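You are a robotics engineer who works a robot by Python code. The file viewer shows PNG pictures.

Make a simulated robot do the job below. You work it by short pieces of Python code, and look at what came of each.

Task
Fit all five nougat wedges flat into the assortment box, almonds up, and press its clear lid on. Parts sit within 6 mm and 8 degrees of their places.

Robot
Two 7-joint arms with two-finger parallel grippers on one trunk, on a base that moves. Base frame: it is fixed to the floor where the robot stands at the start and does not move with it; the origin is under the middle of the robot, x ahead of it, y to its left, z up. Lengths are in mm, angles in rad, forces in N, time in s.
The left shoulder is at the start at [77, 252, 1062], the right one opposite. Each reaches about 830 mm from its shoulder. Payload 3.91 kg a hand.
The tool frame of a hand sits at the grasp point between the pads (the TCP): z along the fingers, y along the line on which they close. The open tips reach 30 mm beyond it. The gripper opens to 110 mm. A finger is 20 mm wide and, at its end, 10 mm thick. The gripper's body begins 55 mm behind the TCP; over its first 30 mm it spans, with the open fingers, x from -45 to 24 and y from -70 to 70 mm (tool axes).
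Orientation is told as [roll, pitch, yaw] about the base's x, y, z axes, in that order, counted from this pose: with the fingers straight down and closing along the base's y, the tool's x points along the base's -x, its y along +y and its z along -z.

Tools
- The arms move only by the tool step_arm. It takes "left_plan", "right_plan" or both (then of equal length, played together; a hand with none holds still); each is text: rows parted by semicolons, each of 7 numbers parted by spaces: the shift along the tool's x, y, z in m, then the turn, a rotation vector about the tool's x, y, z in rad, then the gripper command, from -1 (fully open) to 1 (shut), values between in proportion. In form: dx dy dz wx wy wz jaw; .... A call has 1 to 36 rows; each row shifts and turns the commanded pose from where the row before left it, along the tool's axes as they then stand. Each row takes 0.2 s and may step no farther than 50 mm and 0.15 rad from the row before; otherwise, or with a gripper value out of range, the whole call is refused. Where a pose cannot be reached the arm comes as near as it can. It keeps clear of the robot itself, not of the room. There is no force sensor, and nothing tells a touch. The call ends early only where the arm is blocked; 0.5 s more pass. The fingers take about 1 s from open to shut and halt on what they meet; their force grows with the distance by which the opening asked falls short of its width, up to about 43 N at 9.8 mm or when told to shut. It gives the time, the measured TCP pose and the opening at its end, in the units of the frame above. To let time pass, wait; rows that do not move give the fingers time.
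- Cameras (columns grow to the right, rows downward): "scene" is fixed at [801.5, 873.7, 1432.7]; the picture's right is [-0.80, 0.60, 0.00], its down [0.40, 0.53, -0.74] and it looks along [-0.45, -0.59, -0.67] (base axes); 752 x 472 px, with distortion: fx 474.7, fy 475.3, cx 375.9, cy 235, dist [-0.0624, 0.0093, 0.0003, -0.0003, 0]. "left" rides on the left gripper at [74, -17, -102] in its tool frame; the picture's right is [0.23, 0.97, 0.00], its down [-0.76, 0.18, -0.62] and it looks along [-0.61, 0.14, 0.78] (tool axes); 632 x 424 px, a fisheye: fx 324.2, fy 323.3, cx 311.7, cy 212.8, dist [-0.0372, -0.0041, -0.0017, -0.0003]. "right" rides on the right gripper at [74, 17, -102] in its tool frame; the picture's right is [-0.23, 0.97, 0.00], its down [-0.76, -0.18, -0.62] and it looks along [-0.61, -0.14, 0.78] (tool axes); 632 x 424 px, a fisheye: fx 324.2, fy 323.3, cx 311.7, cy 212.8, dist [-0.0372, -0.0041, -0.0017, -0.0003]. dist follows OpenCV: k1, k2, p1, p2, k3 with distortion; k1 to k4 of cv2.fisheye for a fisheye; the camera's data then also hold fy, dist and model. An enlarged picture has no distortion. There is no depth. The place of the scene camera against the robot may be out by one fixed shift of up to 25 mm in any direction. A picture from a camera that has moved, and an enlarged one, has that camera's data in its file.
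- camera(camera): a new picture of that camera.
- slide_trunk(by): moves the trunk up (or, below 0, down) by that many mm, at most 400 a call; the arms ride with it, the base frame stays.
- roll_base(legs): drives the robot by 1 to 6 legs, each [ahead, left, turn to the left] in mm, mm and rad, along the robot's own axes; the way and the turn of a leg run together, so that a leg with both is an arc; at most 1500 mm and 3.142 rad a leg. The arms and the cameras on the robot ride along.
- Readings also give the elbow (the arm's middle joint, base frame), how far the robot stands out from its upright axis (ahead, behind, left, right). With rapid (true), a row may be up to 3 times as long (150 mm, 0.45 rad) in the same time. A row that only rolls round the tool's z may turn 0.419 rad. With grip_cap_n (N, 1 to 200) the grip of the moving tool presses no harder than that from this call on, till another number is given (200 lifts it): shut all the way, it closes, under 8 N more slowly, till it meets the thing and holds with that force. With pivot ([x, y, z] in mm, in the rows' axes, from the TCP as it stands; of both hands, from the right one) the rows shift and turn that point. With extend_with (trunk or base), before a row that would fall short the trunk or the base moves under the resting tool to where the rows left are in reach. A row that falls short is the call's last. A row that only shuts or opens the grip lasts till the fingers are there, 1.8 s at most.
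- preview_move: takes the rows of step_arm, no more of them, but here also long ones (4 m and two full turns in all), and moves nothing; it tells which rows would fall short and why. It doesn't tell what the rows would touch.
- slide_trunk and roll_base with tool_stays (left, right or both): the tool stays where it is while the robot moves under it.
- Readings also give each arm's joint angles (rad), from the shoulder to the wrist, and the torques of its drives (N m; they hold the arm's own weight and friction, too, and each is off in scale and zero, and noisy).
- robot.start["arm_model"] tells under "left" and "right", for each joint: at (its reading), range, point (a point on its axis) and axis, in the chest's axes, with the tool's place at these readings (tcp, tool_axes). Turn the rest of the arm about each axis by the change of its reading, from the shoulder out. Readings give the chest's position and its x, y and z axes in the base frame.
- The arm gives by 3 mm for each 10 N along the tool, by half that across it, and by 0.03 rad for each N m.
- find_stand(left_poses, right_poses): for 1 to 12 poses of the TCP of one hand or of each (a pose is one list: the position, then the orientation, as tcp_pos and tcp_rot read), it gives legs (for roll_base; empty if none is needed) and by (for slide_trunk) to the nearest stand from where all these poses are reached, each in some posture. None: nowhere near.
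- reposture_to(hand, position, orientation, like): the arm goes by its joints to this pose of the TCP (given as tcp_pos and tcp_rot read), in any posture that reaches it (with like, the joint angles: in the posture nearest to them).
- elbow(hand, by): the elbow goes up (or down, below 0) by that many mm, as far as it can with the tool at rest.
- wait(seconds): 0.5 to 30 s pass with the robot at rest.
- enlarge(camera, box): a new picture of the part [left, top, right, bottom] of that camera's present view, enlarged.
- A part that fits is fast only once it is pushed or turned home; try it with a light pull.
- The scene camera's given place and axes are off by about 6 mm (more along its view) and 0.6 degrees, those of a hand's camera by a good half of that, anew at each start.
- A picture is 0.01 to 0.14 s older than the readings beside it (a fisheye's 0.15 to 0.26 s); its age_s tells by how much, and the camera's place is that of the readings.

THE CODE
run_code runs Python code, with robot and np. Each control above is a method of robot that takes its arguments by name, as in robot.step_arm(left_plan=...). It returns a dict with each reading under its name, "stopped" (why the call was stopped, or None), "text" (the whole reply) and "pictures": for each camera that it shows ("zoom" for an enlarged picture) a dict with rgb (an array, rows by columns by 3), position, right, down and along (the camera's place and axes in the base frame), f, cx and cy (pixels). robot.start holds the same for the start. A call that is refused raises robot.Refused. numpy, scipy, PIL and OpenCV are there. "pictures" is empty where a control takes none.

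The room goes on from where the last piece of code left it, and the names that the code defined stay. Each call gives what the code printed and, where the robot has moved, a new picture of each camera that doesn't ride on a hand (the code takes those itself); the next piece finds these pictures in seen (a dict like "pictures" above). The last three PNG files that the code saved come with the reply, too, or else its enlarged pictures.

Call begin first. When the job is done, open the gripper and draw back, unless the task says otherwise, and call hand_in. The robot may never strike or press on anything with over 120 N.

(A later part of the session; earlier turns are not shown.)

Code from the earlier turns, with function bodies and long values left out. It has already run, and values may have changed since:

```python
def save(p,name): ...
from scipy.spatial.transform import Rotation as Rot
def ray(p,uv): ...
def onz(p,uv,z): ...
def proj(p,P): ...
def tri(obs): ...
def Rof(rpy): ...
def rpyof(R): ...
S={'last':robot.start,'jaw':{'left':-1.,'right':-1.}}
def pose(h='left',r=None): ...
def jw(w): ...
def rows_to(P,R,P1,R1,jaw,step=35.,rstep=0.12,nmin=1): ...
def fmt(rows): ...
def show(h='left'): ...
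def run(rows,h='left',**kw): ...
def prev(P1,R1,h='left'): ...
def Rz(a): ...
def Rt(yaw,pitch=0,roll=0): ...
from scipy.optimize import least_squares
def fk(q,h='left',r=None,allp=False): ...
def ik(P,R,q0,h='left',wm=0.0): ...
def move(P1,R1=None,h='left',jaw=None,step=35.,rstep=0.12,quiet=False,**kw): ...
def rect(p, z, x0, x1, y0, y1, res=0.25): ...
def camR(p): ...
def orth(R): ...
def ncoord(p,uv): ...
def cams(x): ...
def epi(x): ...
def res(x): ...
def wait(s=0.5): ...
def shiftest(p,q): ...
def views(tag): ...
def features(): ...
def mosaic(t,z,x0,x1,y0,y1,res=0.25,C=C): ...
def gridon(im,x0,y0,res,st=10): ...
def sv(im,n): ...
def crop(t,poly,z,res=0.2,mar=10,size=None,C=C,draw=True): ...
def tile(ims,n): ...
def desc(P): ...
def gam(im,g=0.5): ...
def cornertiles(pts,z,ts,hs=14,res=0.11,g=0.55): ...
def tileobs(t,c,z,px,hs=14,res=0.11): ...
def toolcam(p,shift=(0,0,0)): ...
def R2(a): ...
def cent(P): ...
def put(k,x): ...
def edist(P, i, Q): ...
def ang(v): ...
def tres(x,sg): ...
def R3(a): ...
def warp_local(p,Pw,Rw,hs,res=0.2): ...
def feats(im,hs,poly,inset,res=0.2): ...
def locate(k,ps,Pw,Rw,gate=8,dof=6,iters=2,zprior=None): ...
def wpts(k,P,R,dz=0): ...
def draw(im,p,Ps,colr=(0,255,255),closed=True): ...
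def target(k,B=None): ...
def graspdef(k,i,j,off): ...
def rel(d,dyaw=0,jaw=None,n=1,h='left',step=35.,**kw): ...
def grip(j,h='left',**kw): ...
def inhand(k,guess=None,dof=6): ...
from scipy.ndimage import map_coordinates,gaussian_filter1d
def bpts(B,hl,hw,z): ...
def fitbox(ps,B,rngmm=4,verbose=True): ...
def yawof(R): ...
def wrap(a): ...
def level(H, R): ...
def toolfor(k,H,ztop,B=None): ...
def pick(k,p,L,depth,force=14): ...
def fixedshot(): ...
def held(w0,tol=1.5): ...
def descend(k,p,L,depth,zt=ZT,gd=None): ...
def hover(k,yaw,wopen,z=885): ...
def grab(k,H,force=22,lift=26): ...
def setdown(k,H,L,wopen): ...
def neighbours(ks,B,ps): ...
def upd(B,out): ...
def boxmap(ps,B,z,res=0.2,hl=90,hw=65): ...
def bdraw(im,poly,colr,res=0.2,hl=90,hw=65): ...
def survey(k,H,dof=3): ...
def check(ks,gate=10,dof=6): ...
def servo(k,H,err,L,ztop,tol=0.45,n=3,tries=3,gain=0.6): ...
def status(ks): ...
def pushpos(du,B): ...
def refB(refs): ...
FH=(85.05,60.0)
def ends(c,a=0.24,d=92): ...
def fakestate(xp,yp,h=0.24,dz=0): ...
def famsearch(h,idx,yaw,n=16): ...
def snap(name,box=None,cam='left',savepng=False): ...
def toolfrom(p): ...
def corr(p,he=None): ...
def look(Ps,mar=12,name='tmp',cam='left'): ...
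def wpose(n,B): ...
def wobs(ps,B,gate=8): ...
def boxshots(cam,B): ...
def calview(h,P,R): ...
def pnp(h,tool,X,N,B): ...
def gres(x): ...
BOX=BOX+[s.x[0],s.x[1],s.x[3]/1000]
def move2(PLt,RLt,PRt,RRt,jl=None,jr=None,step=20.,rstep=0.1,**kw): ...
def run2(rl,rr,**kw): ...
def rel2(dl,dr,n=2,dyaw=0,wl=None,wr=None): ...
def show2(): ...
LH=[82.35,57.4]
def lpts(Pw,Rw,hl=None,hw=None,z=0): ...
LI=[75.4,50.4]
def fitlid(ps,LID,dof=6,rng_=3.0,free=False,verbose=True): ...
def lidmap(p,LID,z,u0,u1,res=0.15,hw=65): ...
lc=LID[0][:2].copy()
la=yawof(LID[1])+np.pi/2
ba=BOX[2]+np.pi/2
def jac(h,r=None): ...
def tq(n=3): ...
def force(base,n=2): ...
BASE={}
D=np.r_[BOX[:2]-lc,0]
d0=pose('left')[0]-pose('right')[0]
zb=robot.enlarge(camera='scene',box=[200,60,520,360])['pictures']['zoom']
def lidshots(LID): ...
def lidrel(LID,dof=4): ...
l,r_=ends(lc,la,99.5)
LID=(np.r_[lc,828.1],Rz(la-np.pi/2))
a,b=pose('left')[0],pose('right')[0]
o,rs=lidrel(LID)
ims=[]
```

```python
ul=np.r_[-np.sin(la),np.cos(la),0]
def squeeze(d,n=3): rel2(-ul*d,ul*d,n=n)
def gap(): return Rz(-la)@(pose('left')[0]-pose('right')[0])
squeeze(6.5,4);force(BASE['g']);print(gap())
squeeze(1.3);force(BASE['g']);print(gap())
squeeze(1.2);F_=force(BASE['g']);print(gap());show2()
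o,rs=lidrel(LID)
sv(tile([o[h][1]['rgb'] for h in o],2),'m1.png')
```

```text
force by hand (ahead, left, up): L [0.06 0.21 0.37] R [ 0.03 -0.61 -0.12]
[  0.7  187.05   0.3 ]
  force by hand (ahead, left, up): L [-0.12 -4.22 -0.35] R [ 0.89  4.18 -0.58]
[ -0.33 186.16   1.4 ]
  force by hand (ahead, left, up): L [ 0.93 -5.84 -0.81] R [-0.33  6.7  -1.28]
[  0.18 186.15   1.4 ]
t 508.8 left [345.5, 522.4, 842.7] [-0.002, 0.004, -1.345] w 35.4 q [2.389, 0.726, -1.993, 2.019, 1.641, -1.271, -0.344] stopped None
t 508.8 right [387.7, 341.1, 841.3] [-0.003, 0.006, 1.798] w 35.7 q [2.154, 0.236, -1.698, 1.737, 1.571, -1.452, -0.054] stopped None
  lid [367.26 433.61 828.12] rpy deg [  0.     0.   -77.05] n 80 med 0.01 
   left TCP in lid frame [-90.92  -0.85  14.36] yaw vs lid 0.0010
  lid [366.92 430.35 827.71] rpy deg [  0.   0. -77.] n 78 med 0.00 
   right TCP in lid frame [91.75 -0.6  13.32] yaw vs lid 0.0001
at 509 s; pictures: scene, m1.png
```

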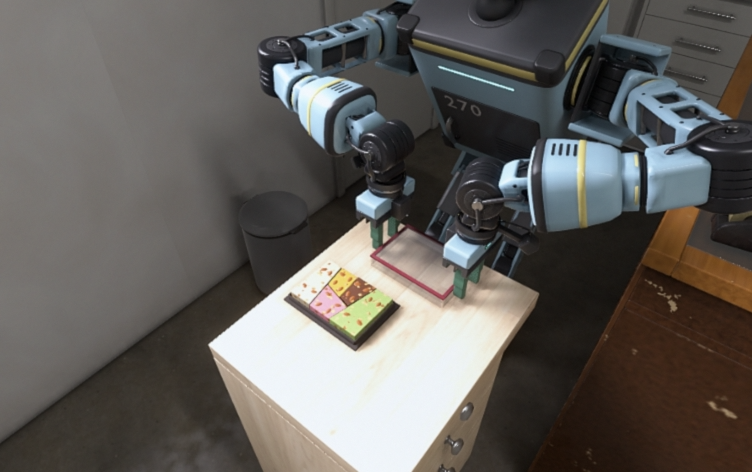

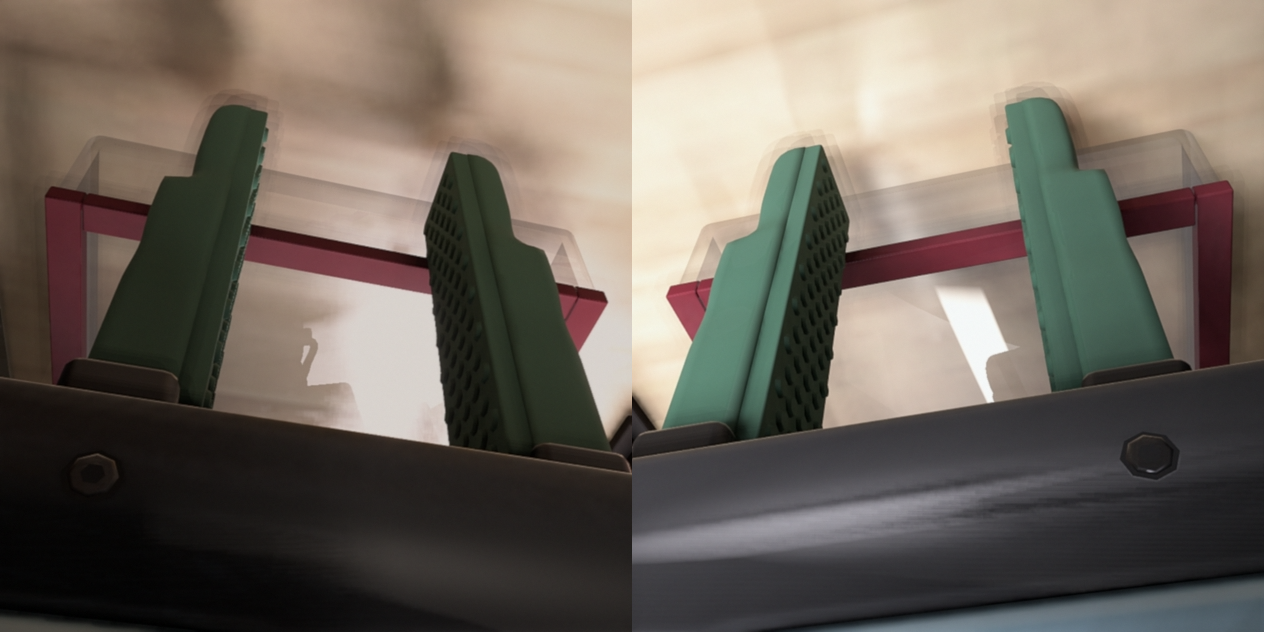

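```python
squeeze(1.7);F_=force(BASE['g']);print(gap());show2()
def fixed(h): return corr(snap('tmp',[170,70,460,290],cam=h))
ref={h:fixed(h) for h in ('left','right')}
o,rs0=lidrel(LID)
rel2([0,0,5],[0,0,5],n=3);F_=force(BASE['g'],3);show2()
o,rs=lidrel((LID[0]+[0,0,5],LID[1]))
now={h:fixed(h) for h in ref}
sv(tile([ref['left']['rgb'],ref['right']['rgb'],now['left']['rgb'],now['right']['rgb']],2),'m1.png')
```

```text
force by hand (ahead, left, up): L [  1.35 -10.17  -1.3 ] R [ 0.65 11.31 -1.71]
[  0.01 185.88   1.4 ]
t 510.5 left [345.6, 522.4, 842.8] [-0.001, 0.01, -1.341] w 35.4 q [2.389, 0.723, -1.993, 2.018, 1.641, -1.274, -0.342] stopped None
t 510.5 right [387.9, 341.4, 841.4] [-0.002, 0.011, 1.798] w 35.7 q [2.154, 0.232, -1.7, 1.733, 1.573, -1.456, -0.054] stopped None
  lid [366.89 433.97 828.34] rpy deg [  0.     0.   -76.93] n 80 med 0.01 
   left TCP in lid frame [-90.81  -0.89  14.41] yaw vs lid 0.0016
  lid [367.55 431.13 827.42] rpy deg [  0.     0.   -77.04] n 77 med 0.02 
   right TCP in lid frame [91.65 -0.57 13.37] yaw vs lid 0.0001
  force by hand (ahead, left, up): L [ 0.46 -9.86  0.58] R [ 0.66 10.4   0.28]
t 512.9 left [345.9, 521.9, 845.6] [-0.001, 0.012, -1.341] w 35.4 q [2.395, 0.724, -1.986, 2.019, 1.649, -1.283, -0.344] stopped None
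t 512.9 right [388.3, 341.6, 845.8] [-0.002, 0.013, 1.798] w 35.7 q [2.159, 0.232, -1.693, 1.735, 1.578, -1.463, -0.054] stopped None
  lid [367.4  434.21 831.79] rpy deg [  0.     0.   -76.92] n 80 med 0.00 
   left TCP in lid frame [-90.81  -0.88  14.49] yaw vs lid 0.0014
  lid [367.98 431.23 832.12] rpy deg [  0.     0.   -77.06] n 77 med 0.01 
   right TCP in lid frame [91.58 -0.59 13.35] yaw vs lid -0.0001
at 513 s; pictures: scene, m1.png
```

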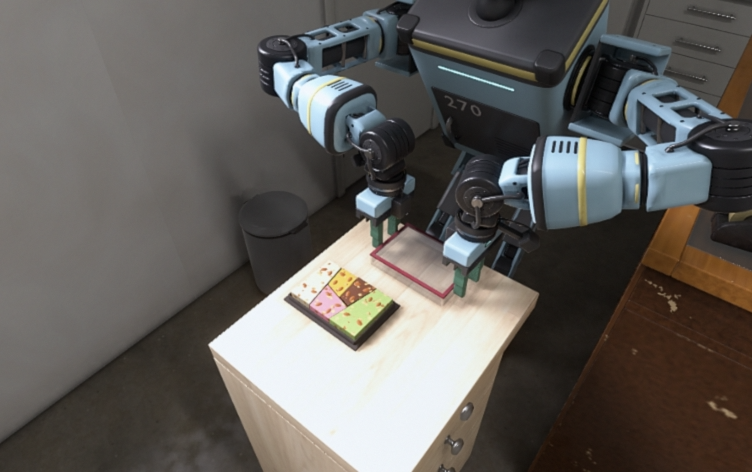

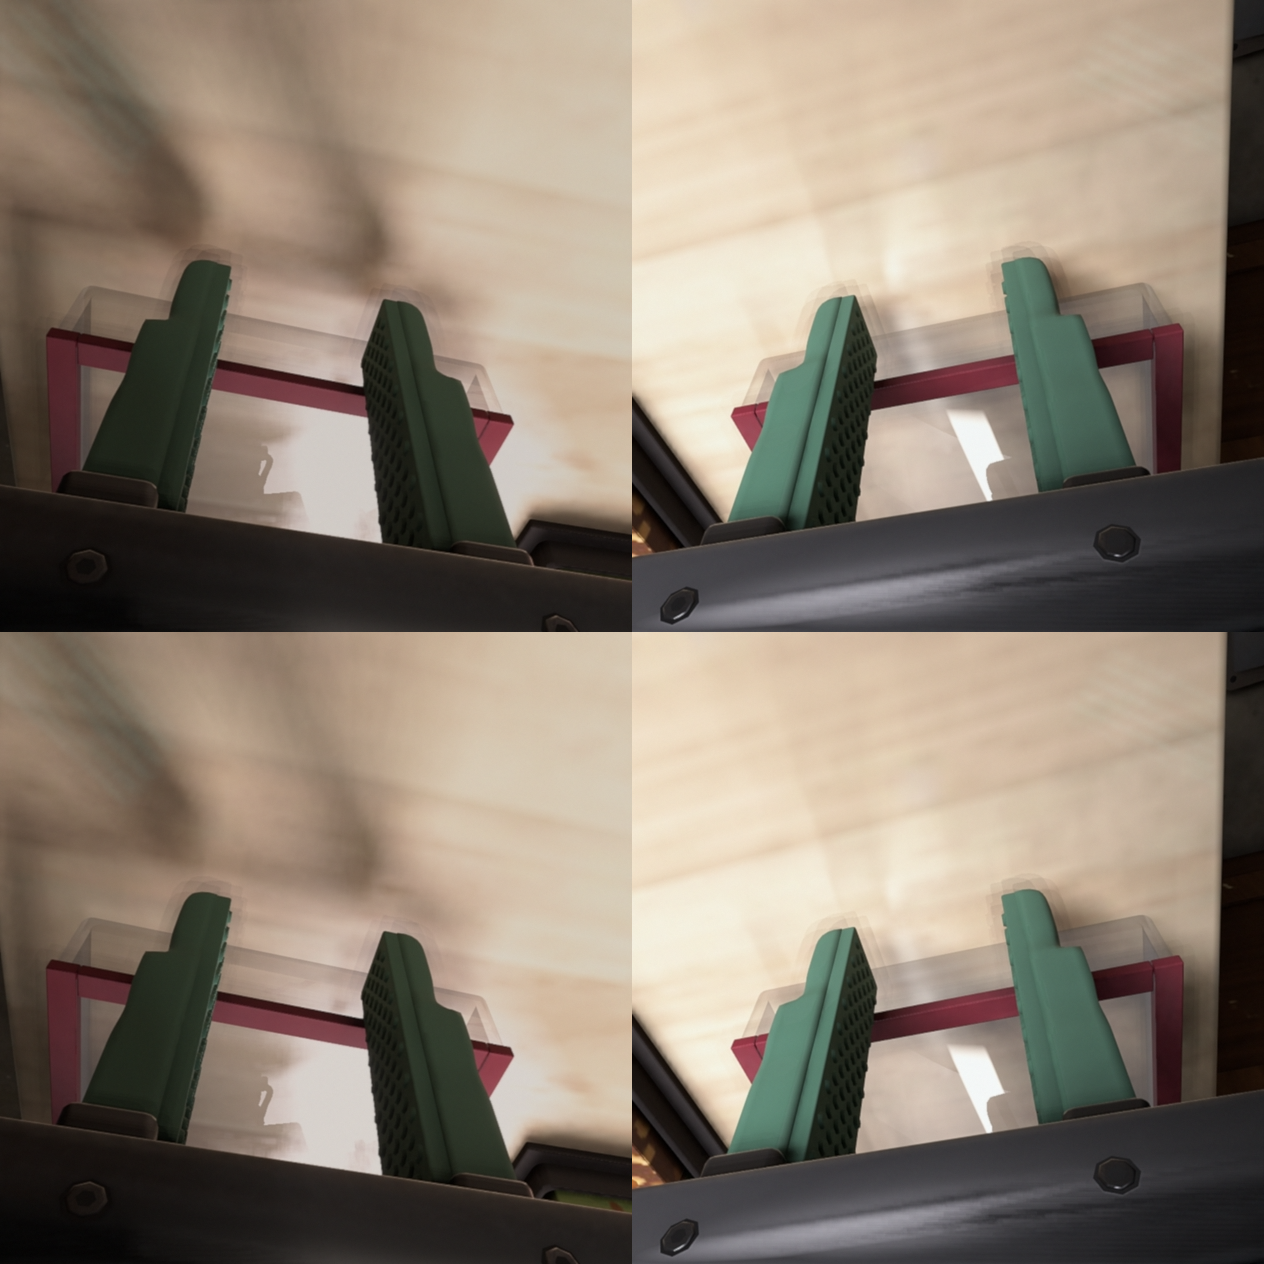

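```python
RC={'left':Rt(la-np.pi/2),'right':Rt(la+np.pi/2)}
def rel2(dl,dr,n=2,dyaw=0):
    out=[]
    for h,d in (('left',dl),('right',dr)):
        R1=Rz(dyaw)@RC[h];out.append(rows_to(np.zeros(3),RC[h],np.array(d,float),R1,S['jaw'][h],1e9,1e9,n));RC[h]=R1
    return run2(*out)
def sq(F_): return (F_['right'][1]-F_['left'][1])/2
def lidnow():
    a,b=pose('left')[0],pose('right')[0];m=(a+b)/2
    return (m-[0,0,14],Rz(np.arctan2(*(b-a)[1::-1])))
def keep_(base):
    F_=force(base);s_=sq(F_)
    if s_<5: raise RuntimeError('squeeze low')
    if abs(s_-11)>2.5: squeeze((11-s_)/2.7);force(base)
    print('  gap',gap())
rel2([0,0,31],[0,0,31],n=7);keep_(BASE[0]);show2();o,rs=lidrel(lidnow())
D=np.r_[BOX[:2]-lc,0]
for i in (1,2,3):
    rel2(D/3,D/3,n=8);keep_(BASE[i])
show2();o,rs=lidrel(lidnow())
now={h:fixed(h) for h in ref}
sv(tile([gam(now['left']['rgb'],0.7),now['right']['rgb']],2),'m1.png')
zb=robot.enlarge(camera='scene',box=[260,220,430,370])['pictures']['zoom'];save(zb,'m2.png')
```

```text
force by hand (ahead, left, up): L [-1.1  -9.53  1.97] R [-1.02 11.45  0.99]
  gap [  0.22 183.67  -0.7 ]
t 515.8 left [347.8, 521.0, 876.0] [-0.002, 0.012, -1.342] w 35.4 q [2.442, 0.731, -1.96, 2.019, 1.707, -1.326, -0.36] stopped None
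t 515.8 right [389.4, 342.1, 876.7] [-0.001, 0.015, 1.795] w 35.7 q [2.194, 0.236, -1.653, 1.737, 1.623, -1.508, -0.058] stopped None
  lid [368.38 433.28 861.63] rpy deg [  0.     0.   -76.99] n 80 med 0.03 
   left TCP in lid frame [-90.7   -0.83  14.34] yaw vs lid 0.0016
  lid [368.81 431.56 862.68] rpy deg [  0.     0.   -77.19] n 78 med 0.00 
   right TCP in lid frame [91.61 -0.52 13.45] yaw vs lid 0.0009
  force by hand (ahead, left, up): L [-0.12 -9.33  0.6 ] R [0.32 9.55 0.49]
  gap [ -1.76 186.19  -0.5 ]
  force by hand (ahead, left, up): L [-0.44 -8.94  0.7 ] R [0.56 9.81 0.34]
  gap [ -0.21 184.49  -0.5 ]
  force by hand (ahead, left, up): L [ 0.18 -7.86  0.59] R [0.02 8.59 0.68]
  force by hand (ahead, left, up): L [ 0.54 -8.77  0.3 ] R [0.22 9.   0.47]
  gap [ -0.68 186.45  -1.1 ]
t 526.3 left [516.8, 499.7, 876.8] [-0.001, 0.008, -1.34] w 35.4 q [2.311, 0.316, -1.894, 1.211, 1.824, -1.396, -0.74] stopped None
t 526.3 right [559.9, 318.3, 877.9] [-0.002, 0.011, 1.796] w 35.7 q [2.178, 0.192, -1.656, 1.117, 1.639, -1.531, -0.634] stopped None
  lid [538.15 410.8  862.54] rpy deg [  0.     0.   -77.06] n 80 med 0.00 
   left TCP in lid frame [-90.8   -0.98  14.29] yaw vs lid 0.0036
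  lid [538.92 408.32 863.51] rpy deg [  0.     0.   -77.07] n 76 med 0.03 
   right TCP in lid frame [91.7  -0.66 13.47] yaw vs lid -0.0003
at 526 s; pictures: scene, m1.png, m2.png
```

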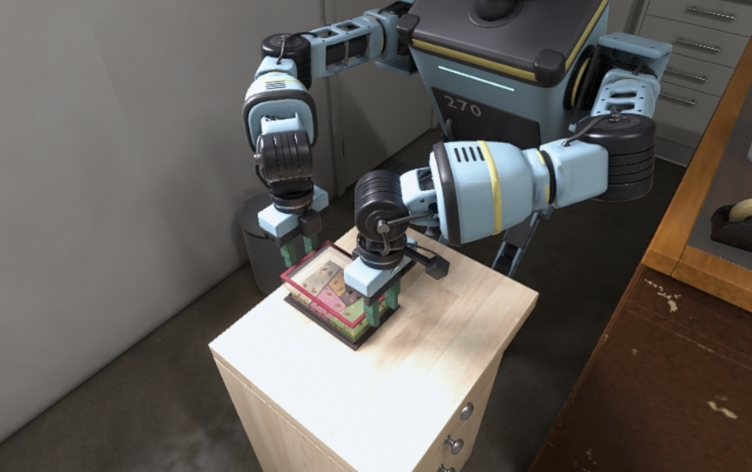

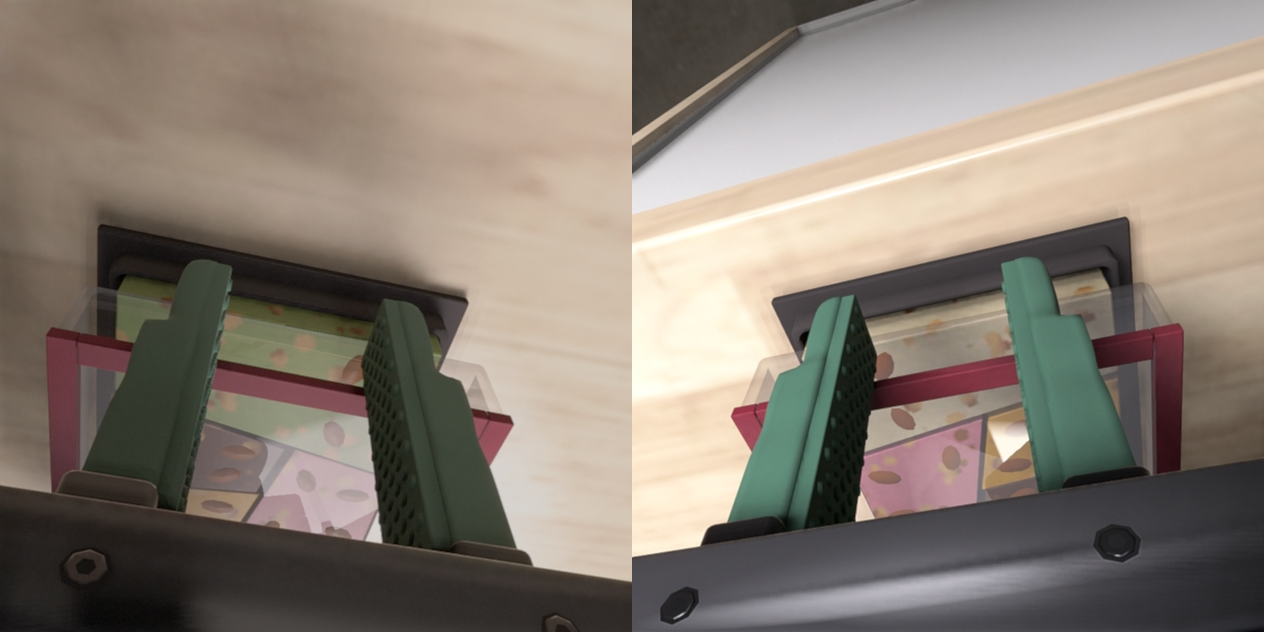

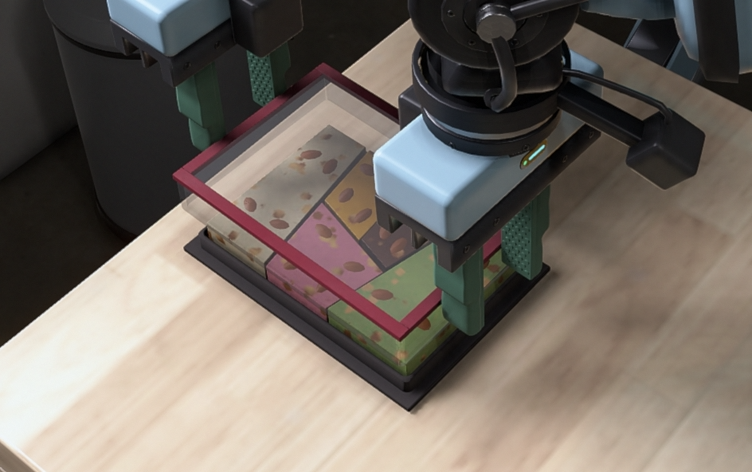

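```python
def edgepts(p,Pw,Rw,edges,test,w=2.5,step=1.0):
    img=p['rgb'].astype(float);obs=[]
    for ax,sg,hh,kind,z,s0,s1 in edges:
        for s_ in np.arange(s0,s1,step):
            ts=np.arange(-w-0.7,w+0.7,0.05);Lc=np.zeros((len(ts),3));Lc[:,ax]=sg*(hh+kind*ts);Lc[:,1-ax]=s_;Lc[:,2]=z
            uv=proj(p,Lc@Rw.T+Pw)
            if uv.min()<2 or uv[:,0].max()>img.shape[1]-3 or uv[:,1].max()>img.shape[0]-3: continue
            c=np.stack([map_coordinates(img[...,j],uv[:,::-1].T,order=1) for j in range(3)],1);j=test(c)
            if j is not None: obs.append((ax,sg,hh,z,*ray(p,uv[j])[0]))
    return obs
def t_red(c):
    red=(c[:,0]-c[:,1])/(c[:,0]+c[:,1]+8);gd=-gaussian_filter1d(c[:,0]-1.6*c[:,1],3,order=1);j=gd.argmax()
    if j<13 or j>len(c)-14: return None
    if red[j-13]>0.2 and c[j-13,2]>c[j-13,1]*0.98 and -0.02<red[j+13]<red[j-13]-0.13: return j
def t_dark(c):
    v=c.mean(1);gd=gaussian_filter1d(v,3,order=1);j=gd.argmax()
    if j<13 or j>len(c)-14: return None
    i_,o_=c[j-13],c[j+13]
    if o_[0]>o_[1]>o_[2] and o_.mean()>1.6*i_.mean() and o_[2]>0.55*o_[0] and i_[0]>=i_[1]-1 and abs(i_[0]-i_[2])<18: return j
def fit4(ps,Pw,Rw,edges,test):
    for w in (3.0,1.0):
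        ob=np.array(sum([edgepts(p,Pw,Rw,edges,test,w) for p in ps],[]));O_=ps[0]['position'];ax=ob[:,0].astype(int);ix=np.arange(len(ob))
        def ap(x): return Pw+x[:3],Rz(x[3]/100)@Rw
        def f(x):
            P,R=ap(x);o=(O_-P)@R;d=ob[:,4:]@R;X=o+d*((ob[:,3]-o[2])/d[:,2])[:,None]
            return np.r_[ob[:,1]*X[ix,ax]-ob[:,2],x*0.02]
        s=least_squares(f,np.zeros(4),loss='soft_l1',f_scale=0.3);s=least_squares(f,s.x,loss='cauchy',f_scale=0.15);Pw,Rw=ap(s.x);e=s.fun[:-4]
    return Pw,Rw,{(int(a),int(g)):int(((ax==a)&(ob[:,1]==g)&(abs(e)<0.25)).sum()) for a,g in np.unique(ob[:,:2],axis=0)}
def align(verbose=True):
    out={};ims=[]
    for h,sg in (('left',-1),('right',1)):
        Ln=lidnow();Bp=(np.r_[BOX[:2],803.7],Rz(BOX[2]));ps=[]
        for sv_ in (1,-1):
            pts=np.r_[np.array([[sg*83,sv_*58,0],[sg*55,sv_*58,0],[sg*83,sv_*25,0]])@Ln[1].T+Ln[0],np.array([[sg*86,sv_*61,-3],[sg*86,sv_*20,-3]])@Bp[1].T+Bp[0]]
            ps.append(look(pts,8,cam=h))
        ps.append(look(np.r_[np.array([[sg*75,sv_*25,0] for sv_ in (1,-1)])@Ln[1].T+Ln[0],np.array([[sg*86,sv_*25,-3] for sv_ in (1,-1)])@Bp[1].T+Bp[0]],8,cam=h))
        rg=lambda a,b:sorted([sg*a,sg*b])
        Lp,Lr,n1=fit4(ps,*Ln,[(0,sg,LI[0],-1,0,-47,47),(1,1,LH[1],1,0,*rg(20,81)),(1,-1,LH[1],1,0,*rg(20,81))],t_red)
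        Bq,Br,n2=fit4(ps,*Bp,[(0,sg,FH[0],1,-2.6,-57,57),(1,1,FH[1],1,0,*rg(60,83.5)),(1,-1,FH[1],1,0,*rg(60,83.5))],t_dark)
        a=Lp+Lr@[sg*82,0,0];b=Bq+Br@[sg*82,0,0];d=Br.T@(a-b);out[h]=(d,wrap(yawof(Lr)-yawof(Br)))
        if verbose: print('  ',h,'lid end minus box end (u,v,z)',d,'yaw %.4f'%out[h][1],'box',Bq,n1,n2)
        ims+=[gam(p['rgb'],0.7 if h=='left' else 0.9) for p in ps[:2]]
    dl,dr=out['left'][0],out['right'][0]
    m=(dl+dr)/2;yw=(dr[1]-dl[1])/164;print('  lid off u %.2f v %.2f yaw %.4f, top above flange L %.1f R %.1f'%(m[0],m[1],yw,dl[2],dr[2]))
    return m,yw,dl,dr,tile(ims,2)
m,yw,dl,dr,im=align();sv(im,'m1.png')
```

```text
left lid end minus box end (u,v,z) [-1.76  2.21 59.16] yaw -0.0154 box [537.77 408.78 803.34] {(0, -1): 72, (1, -1): 34, (1, 1): 14} {(0, -1): 174, (1, -1): 22, (1, 1): 24}
   right lid end minus box end (u,v,z) [ 1.28 -0.25 60.07] yaw -0.0144 box [537.6  409.33 803.57] {(0, 1): 73, (1, -1): 30, (1, 1): 11} {(0, 1): 172, (1, -1): 22, (1, 1): 24}
  lid off u -0.24 v 0.98 yaw -0.0150, top above flange L 59.2 R 60.1
at 526 s; pictures: m1.png
```

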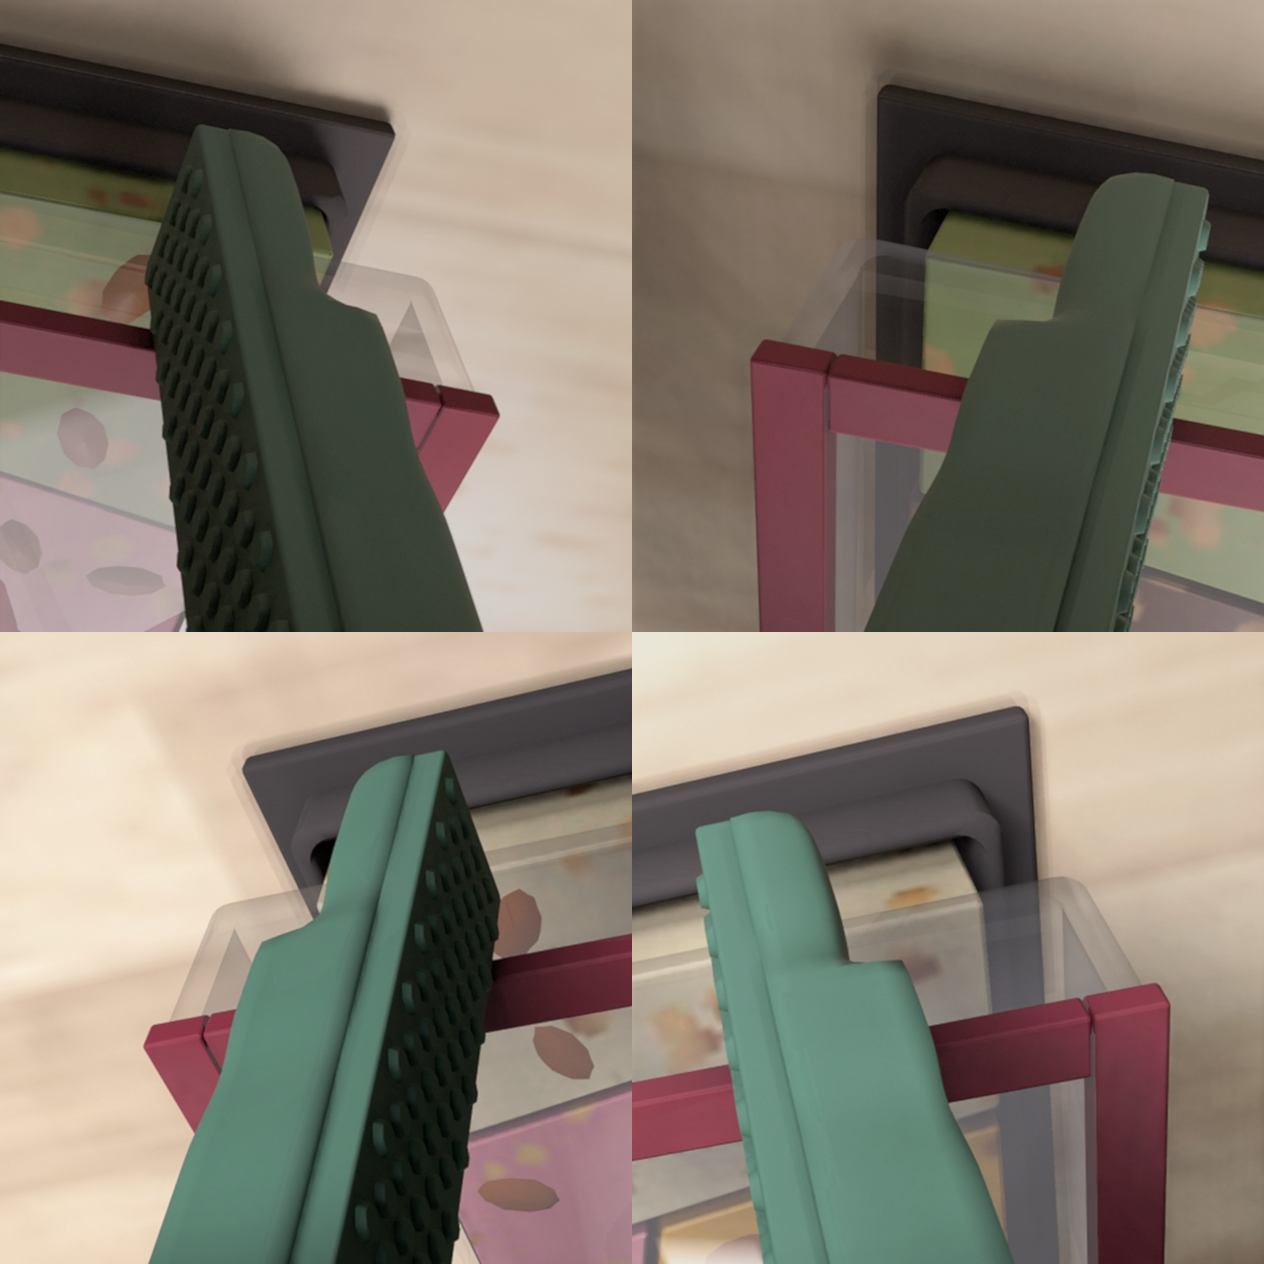

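```python
Rb=Rz(BOX[2])
def lidmove(m,yw,dz,gain=1.0,n=3,dtilt=0):
    dl=Rb@np.array([-m[0],-m[1]+92*yw,0])*gain+[0,0,dz+dtilt];dr=Rb@np.array([-m[0],-m[1]-92*yw,0])*gain+[0,0,dz-dtilt]
    rel2(dl,dr,n=n,dyaw=-yw*gain)
lidmove(m,yw,-7,dtilt=0.4);force(BASE[3]);m,yw,dl,dr,im=align()
lidmove(m,yw,38.7-m[2],gain=0.7,n=5);force(BASE[3]);m,yw,dl,dr,im=align();show2()
sv(im,'m1.png')
```

```text
force by hand (ahead, left, up): L [ 0.01 -8.47  0.24] R [1.11 9.35 0.34]
   left lid end minus box end (u,v,z) [-1.54 -0.17 52.41] yaw 0.0015 box [537.05 409.7  804.2 ] {(0, -1): 68, (1, -1): 33, (1, 1): 14} {(0, -1): 168, (1, -1): 21, (1, 1): 23}
   right lid end minus box end (u,v,z) [ 1.45  0.05 52.45] yaw 0.0011 box [537.03 410.26 804.15] {(0, 1): 70, (1, -1): 31, (1, 1): 11} {(0, 1): 166, (1, -1): 18, (1, 1): 22}
  lid off u -0.05 v -0.06 yaw 0.0014, top above flange L 52.4 R 52.4
  force by hand (ahead, left, up): L [ 0.05 -8.74  0.41] R [0.48 9.3  0.11]
   left lid end minus box end (u,v,z) [-1.14 -0.22 38.66] yaw -0.0014 box [537.11 409.89 803.62] {(0, -1): 64, (1, -1): 36, (1, 1): 14} {(0, -1): 111, (1, -1): 9, (1, 1): 19}
   right lid end minus box end (u,v,z) [ 1.76 -0.32 39.04] yaw -0.0016 box [536.89 410.18 804.25] {(0, 1): 65, (1, -1): 31, (1, 1): 11} {(0, 1): 110, (1, -1): 10, (1, 1): 15}
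  lid off u 0.31 v -0.27 yaw -0.0006, top above flange L 38.7 R 39.0
t 530.6 left [513.2, 498.8, 856.4] [0.002, 0.011, -1.326] w 35.4 q [2.279, 0.321, -1.901, 1.229, 1.796, -1.363, -0.709] stopped None
t 530.6 right [558.9, 319.3, 857.1] [0.001, 0.012, 1.809] w 35.7 q [2.143, 0.19, -1.662, 1.11, 1.616, -1.506, -0.649] stopped None
at 531 s; pictures: scene, m1.png
```

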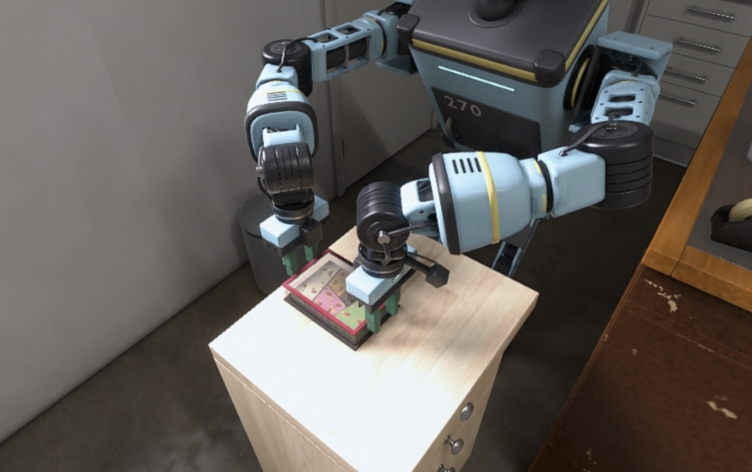

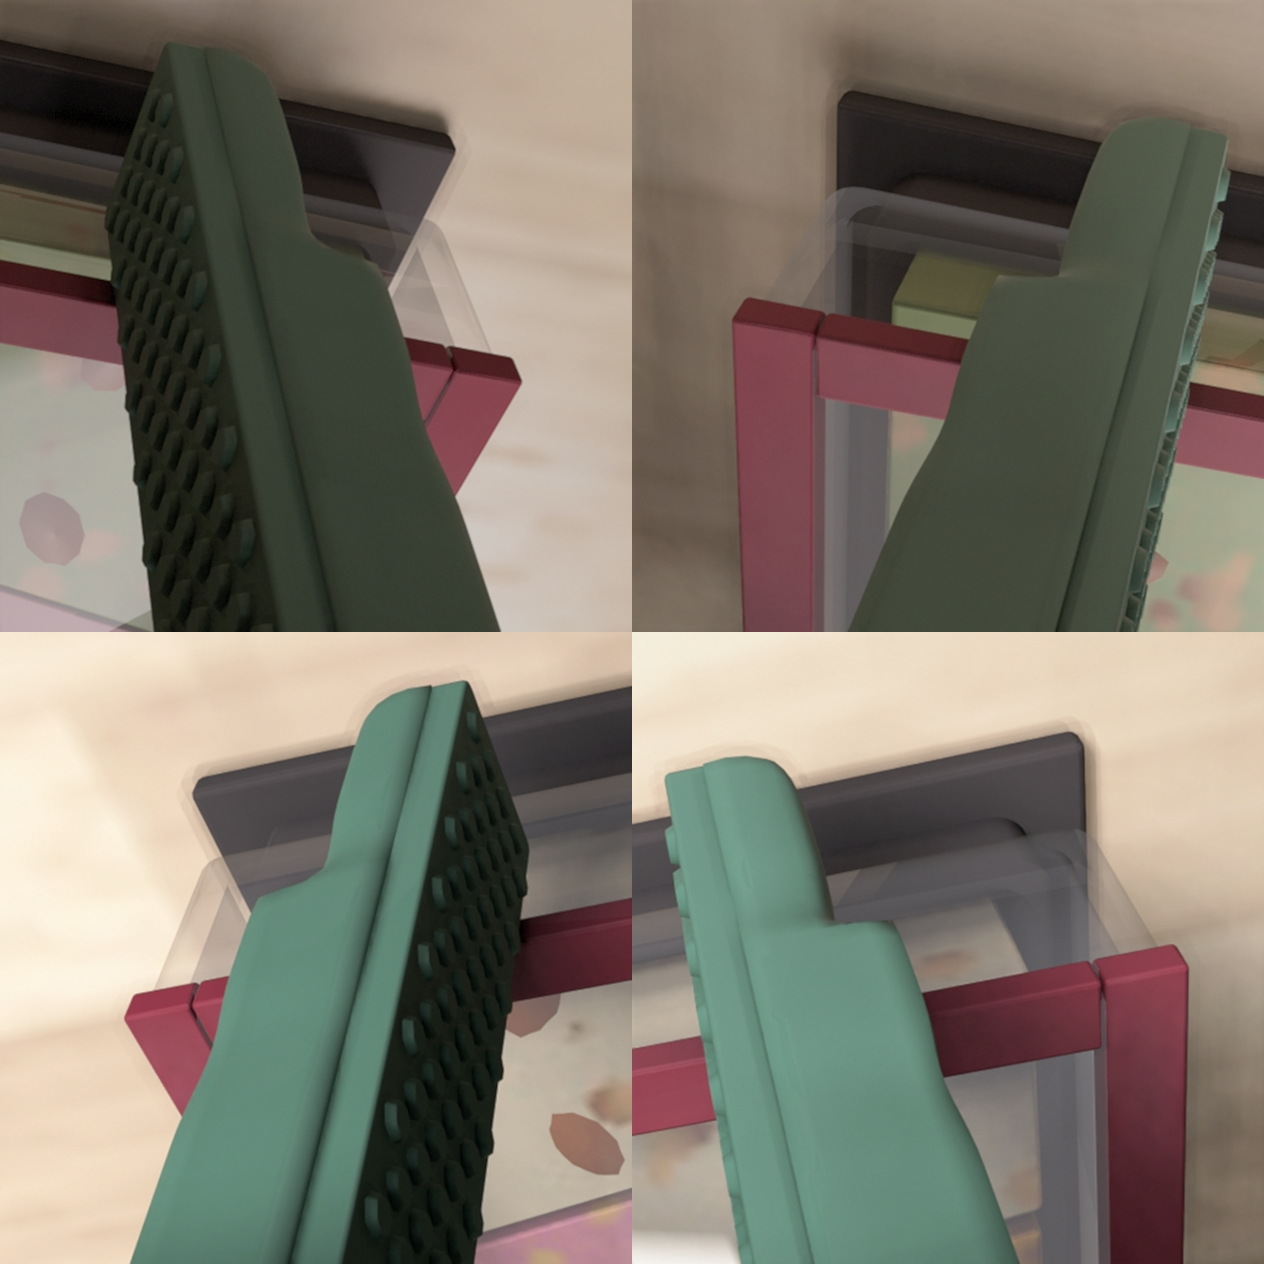

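```python
for i,dz in enumerate([-4,-3,-3]):
    lidmove(m*(i==0),0,dz,gain=0.6,n=3);F_=force(BASE[3]);m,yw,dl,dr,im=align(False)
    if F_['left'][2]+F_['right'][2]<-5: print('resistance');break
show2();sv(im,'m1.png')
```

```text
force by hand (ahead, left, up): L [ 0.03 -8.51  0.42] R [0.38 9.54 0.19]
  lid off u -0.35 v 0.47 yaw -0.0013, top above flange L 34.9 R 34.4
  force by hand (ahead, left, up): L [-0.03 -8.51  0.45] R [0.8  9.42 0.11]
  lid off u -0.41 v 0.37 yaw -0.0006, top above flange L 31.7 R 31.0
  force by hand (ahead, left, up): L [-0.27 -8.39  0.46] R [0.77 9.42 0.43]
  lid off u -0.38 v 0.14 yaw 0.0001, top above flange L 28.4 R 28.1
t 536.4 left [515.3, 499.7, 846.2] [0.002, 0.011, -1.326] w 35.4 q [2.262, 0.319, -1.902, 1.223, 1.785, -1.351, -0.71] stopped None
t 536.4 right [558.8, 320.0, 846.2] [0.001, 0.01, 1.809] w 35.7 q [2.124, 0.187, -1.665, 1.101, 1.604, -1.492, -0.651] stopped None
at 536 s; pictures: scene, m1.png
```

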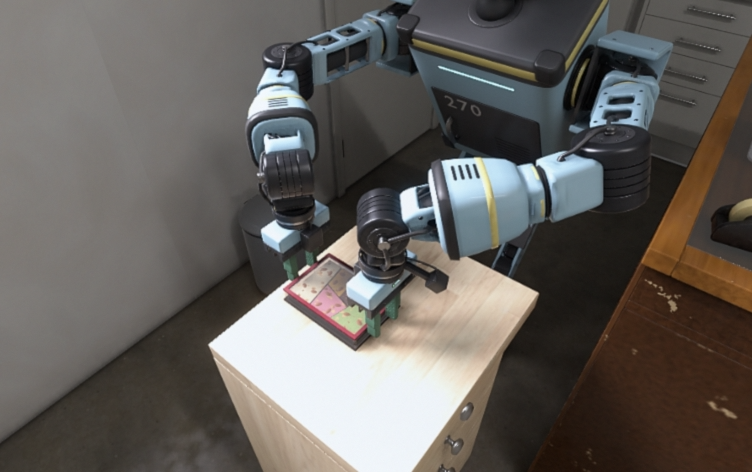

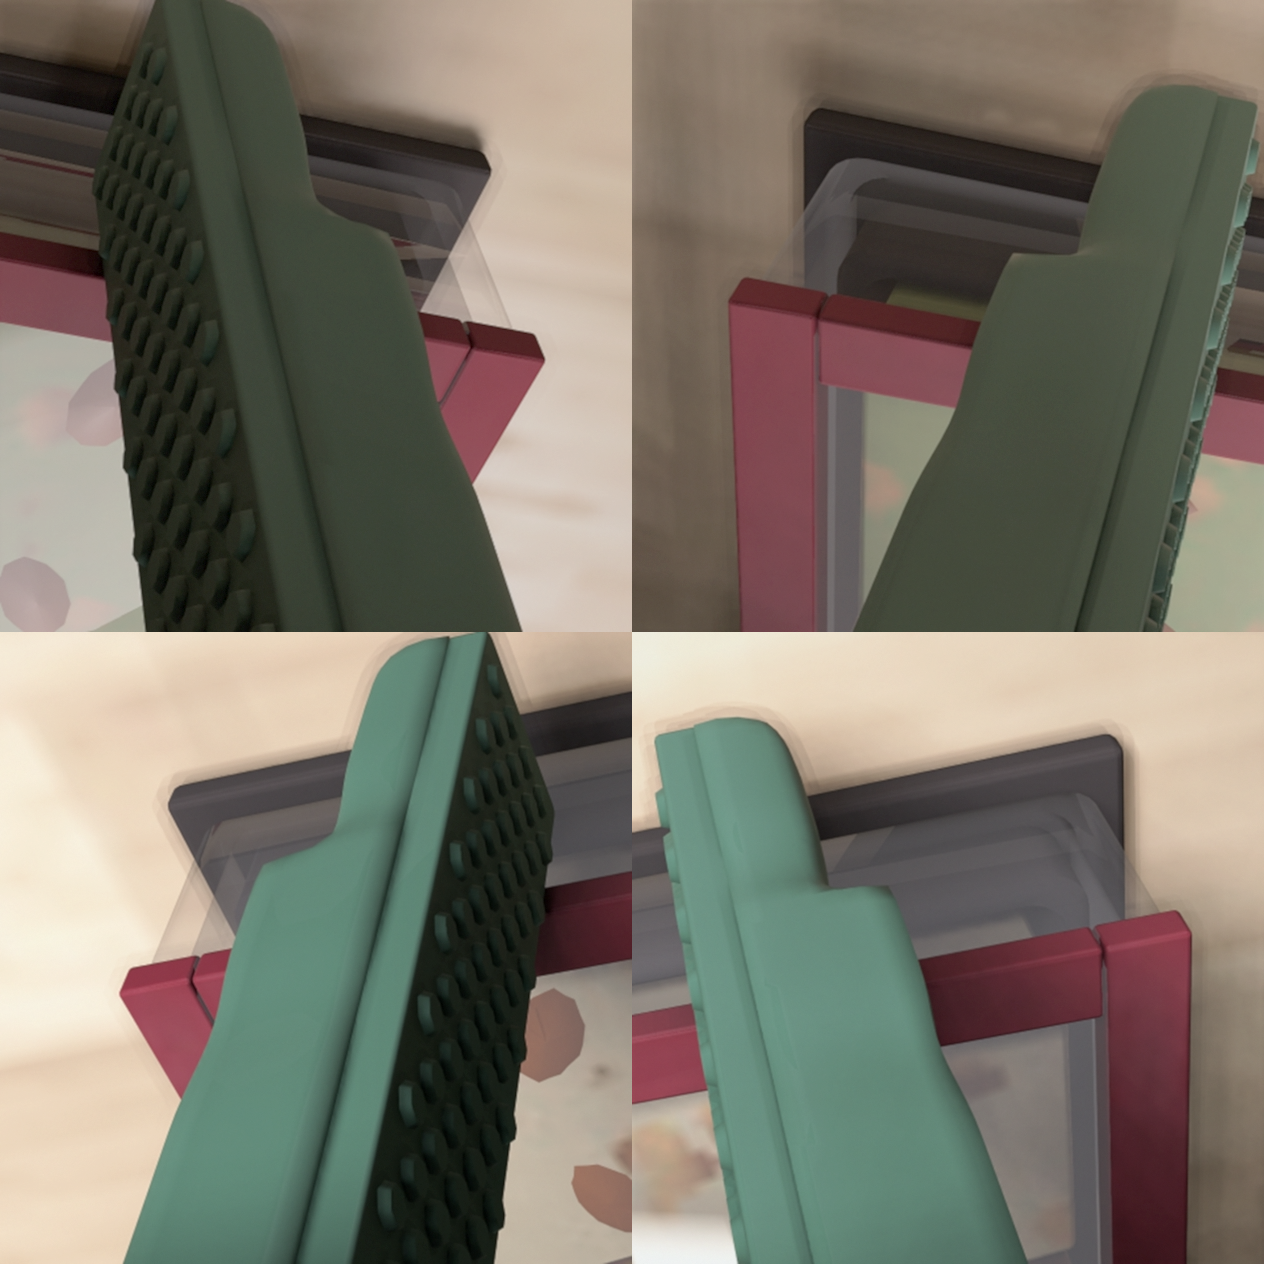

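```python
for i,dz in enumerate([-1.5,-1.5,-1.5]):
    lidmove(m*0,0,dz,n=2);F_=force(BASE[3]);m,yw,dl,dr,im=align(False)
    if F_['left'][2]+F_['right'][2]<-4: print('resistance');break
show2();sv(im,'m1.png')
```

```text
force by hand (ahead, left, up): L [-0.81 -8.21 -0.73] R [ 1.04  8.4  -0.96]
  lid off u -0.34 v 0.16 yaw 0.0019, top above flange L 28.0 R 28.0
  force by hand (ahead, left, up): L [-1.12 -8.78 -2.62] R [ 0.29  9.98 -4.77]
  lid off u -0.31 v 0.14 yaw 0.0018, top above flange L 28.1 R 28.0
resistance
t 539.7 left [515.1, 499.6, 845.8] [0.002, 0.009, -1.326] w 35.4 q [2.26, 0.319, -1.902, 1.223, 1.784, -1.349, -0.71] stopped None
t 539.7 right [559.0, 319.9, 846.1] [0.0, 0.008, 1.809] w 35.4 q [2.122, 0.187, -1.663, 1.1, 1.602, -1.492, -0.654] stopped None
at 540 s; pictures: scene, m1.png
```

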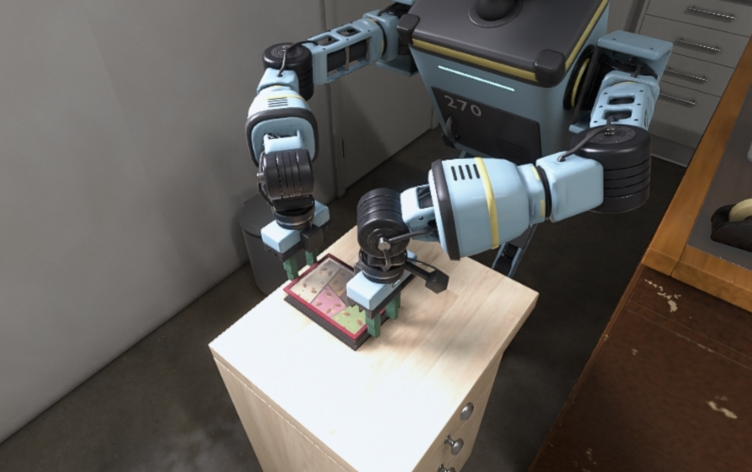

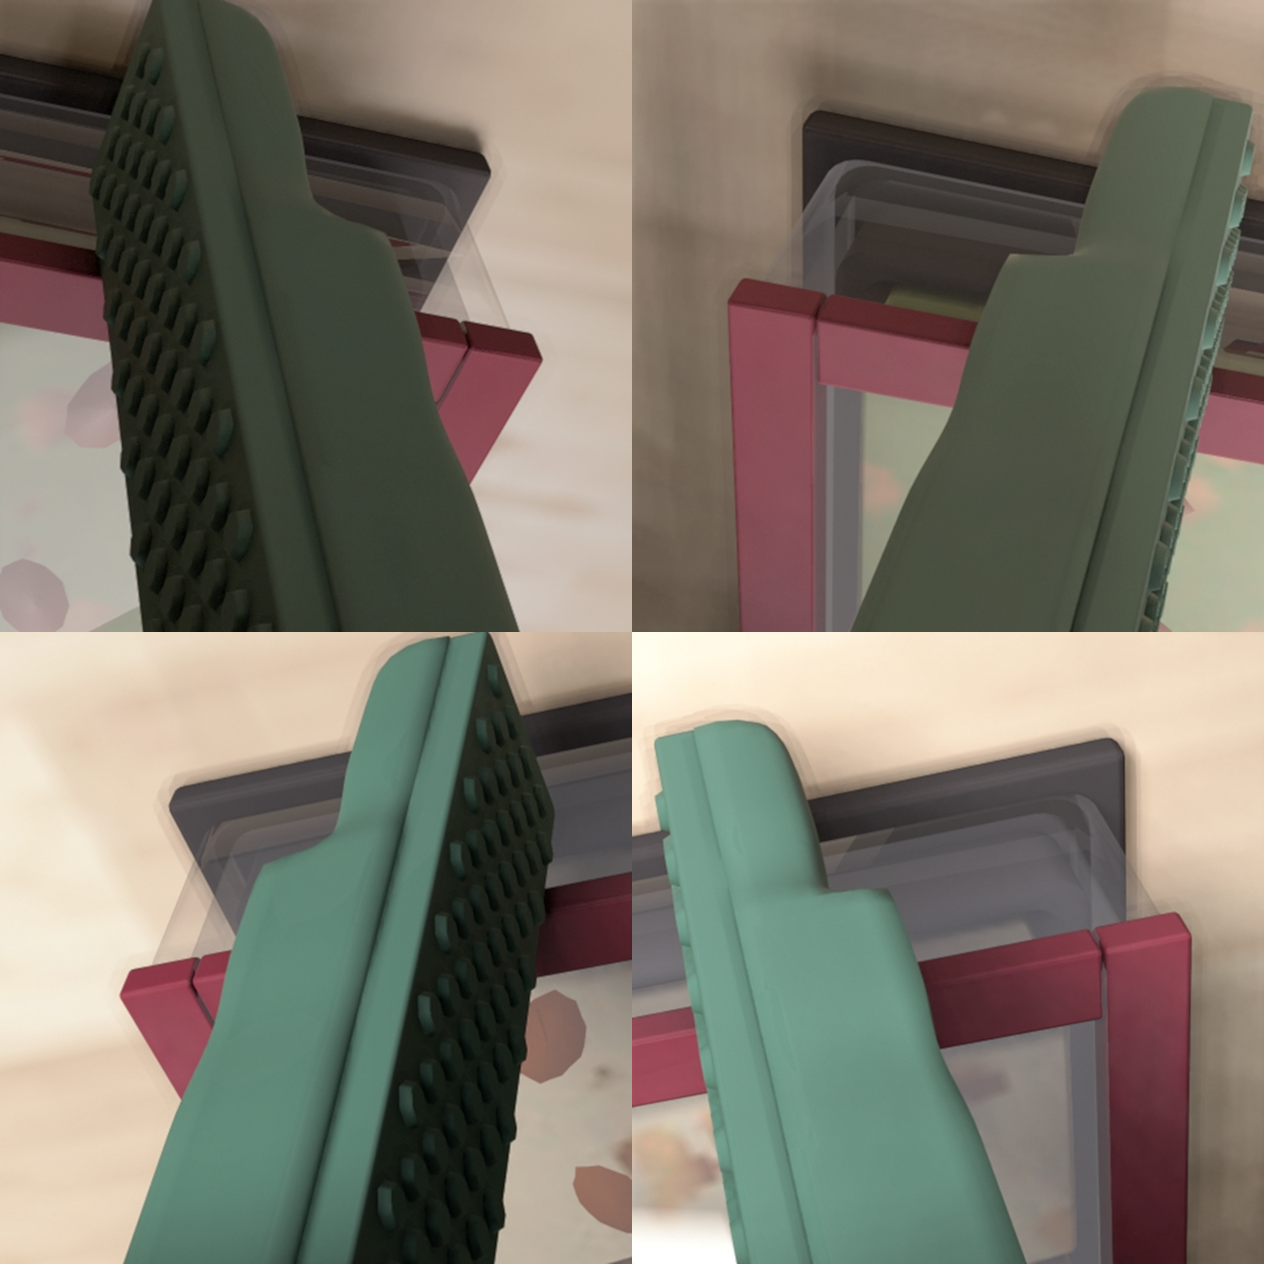

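```python
ul=np.r_[-np.sin(ba),np.cos(ba),0];la=ba
rel2([0,0,2],[0,0,2],n=2);squeeze(-8,4);wait(0.5)
rel2([0,0,21],[0,0,21],n=4)
l,r_=ends(BOX[:2],ba,73)
a,b=pose('left')[0],pose('right')[0]
rel2(np.r_[l,866]-a,np.r_[r_,866]-b,n=5);BASE['p']=tq();show2()
def lidnow(): return (np.r_[BOX[:2],831.7],Rz(BOX[2]))
m,yw,dl,dr,im=align();sv(im,'m1.png')
```

```text
t 546.1 left [519.8, 480.7, 866.0] [0.002, 0.0, -1.326] w 35.4 q [2.283, 0.283, -1.883, 1.204, 1.808, -1.375, -0.693] stopped None
t 546.1 right [556.0, 337.7, 864.1] [0.001, 0.002, 1.805] w 36.1 q [2.138, 0.138, -1.63, 1.054, 1.607, -1.525, -0.649] stopped None
   left lid end minus box end (u,v,z) [-1.66 -0.27 28.24] yaw -0.0009 box [538.13 409.28 802.91] {(0, -1): 73, (1, -1): 36, (1, 1): 33} {(0, -1): 153, (1, -1): 7, (1, 1): 12}
   right lid end minus box end (u,v,z) [ 1.09 -0.4  28.15] yaw -0.0010 box [536.99 409.45 803.13] {(0, 1): 79, (1, -1): 35, (1, 1): 27} {(0, 1): 153, (1, -1): 10, (1, 1): 11}
  lid off u -0.29 v -0.34 yaw -0.0008, top above flange L 28.2 R 28.2
at 546 s; pictures: scene, m1.png
```

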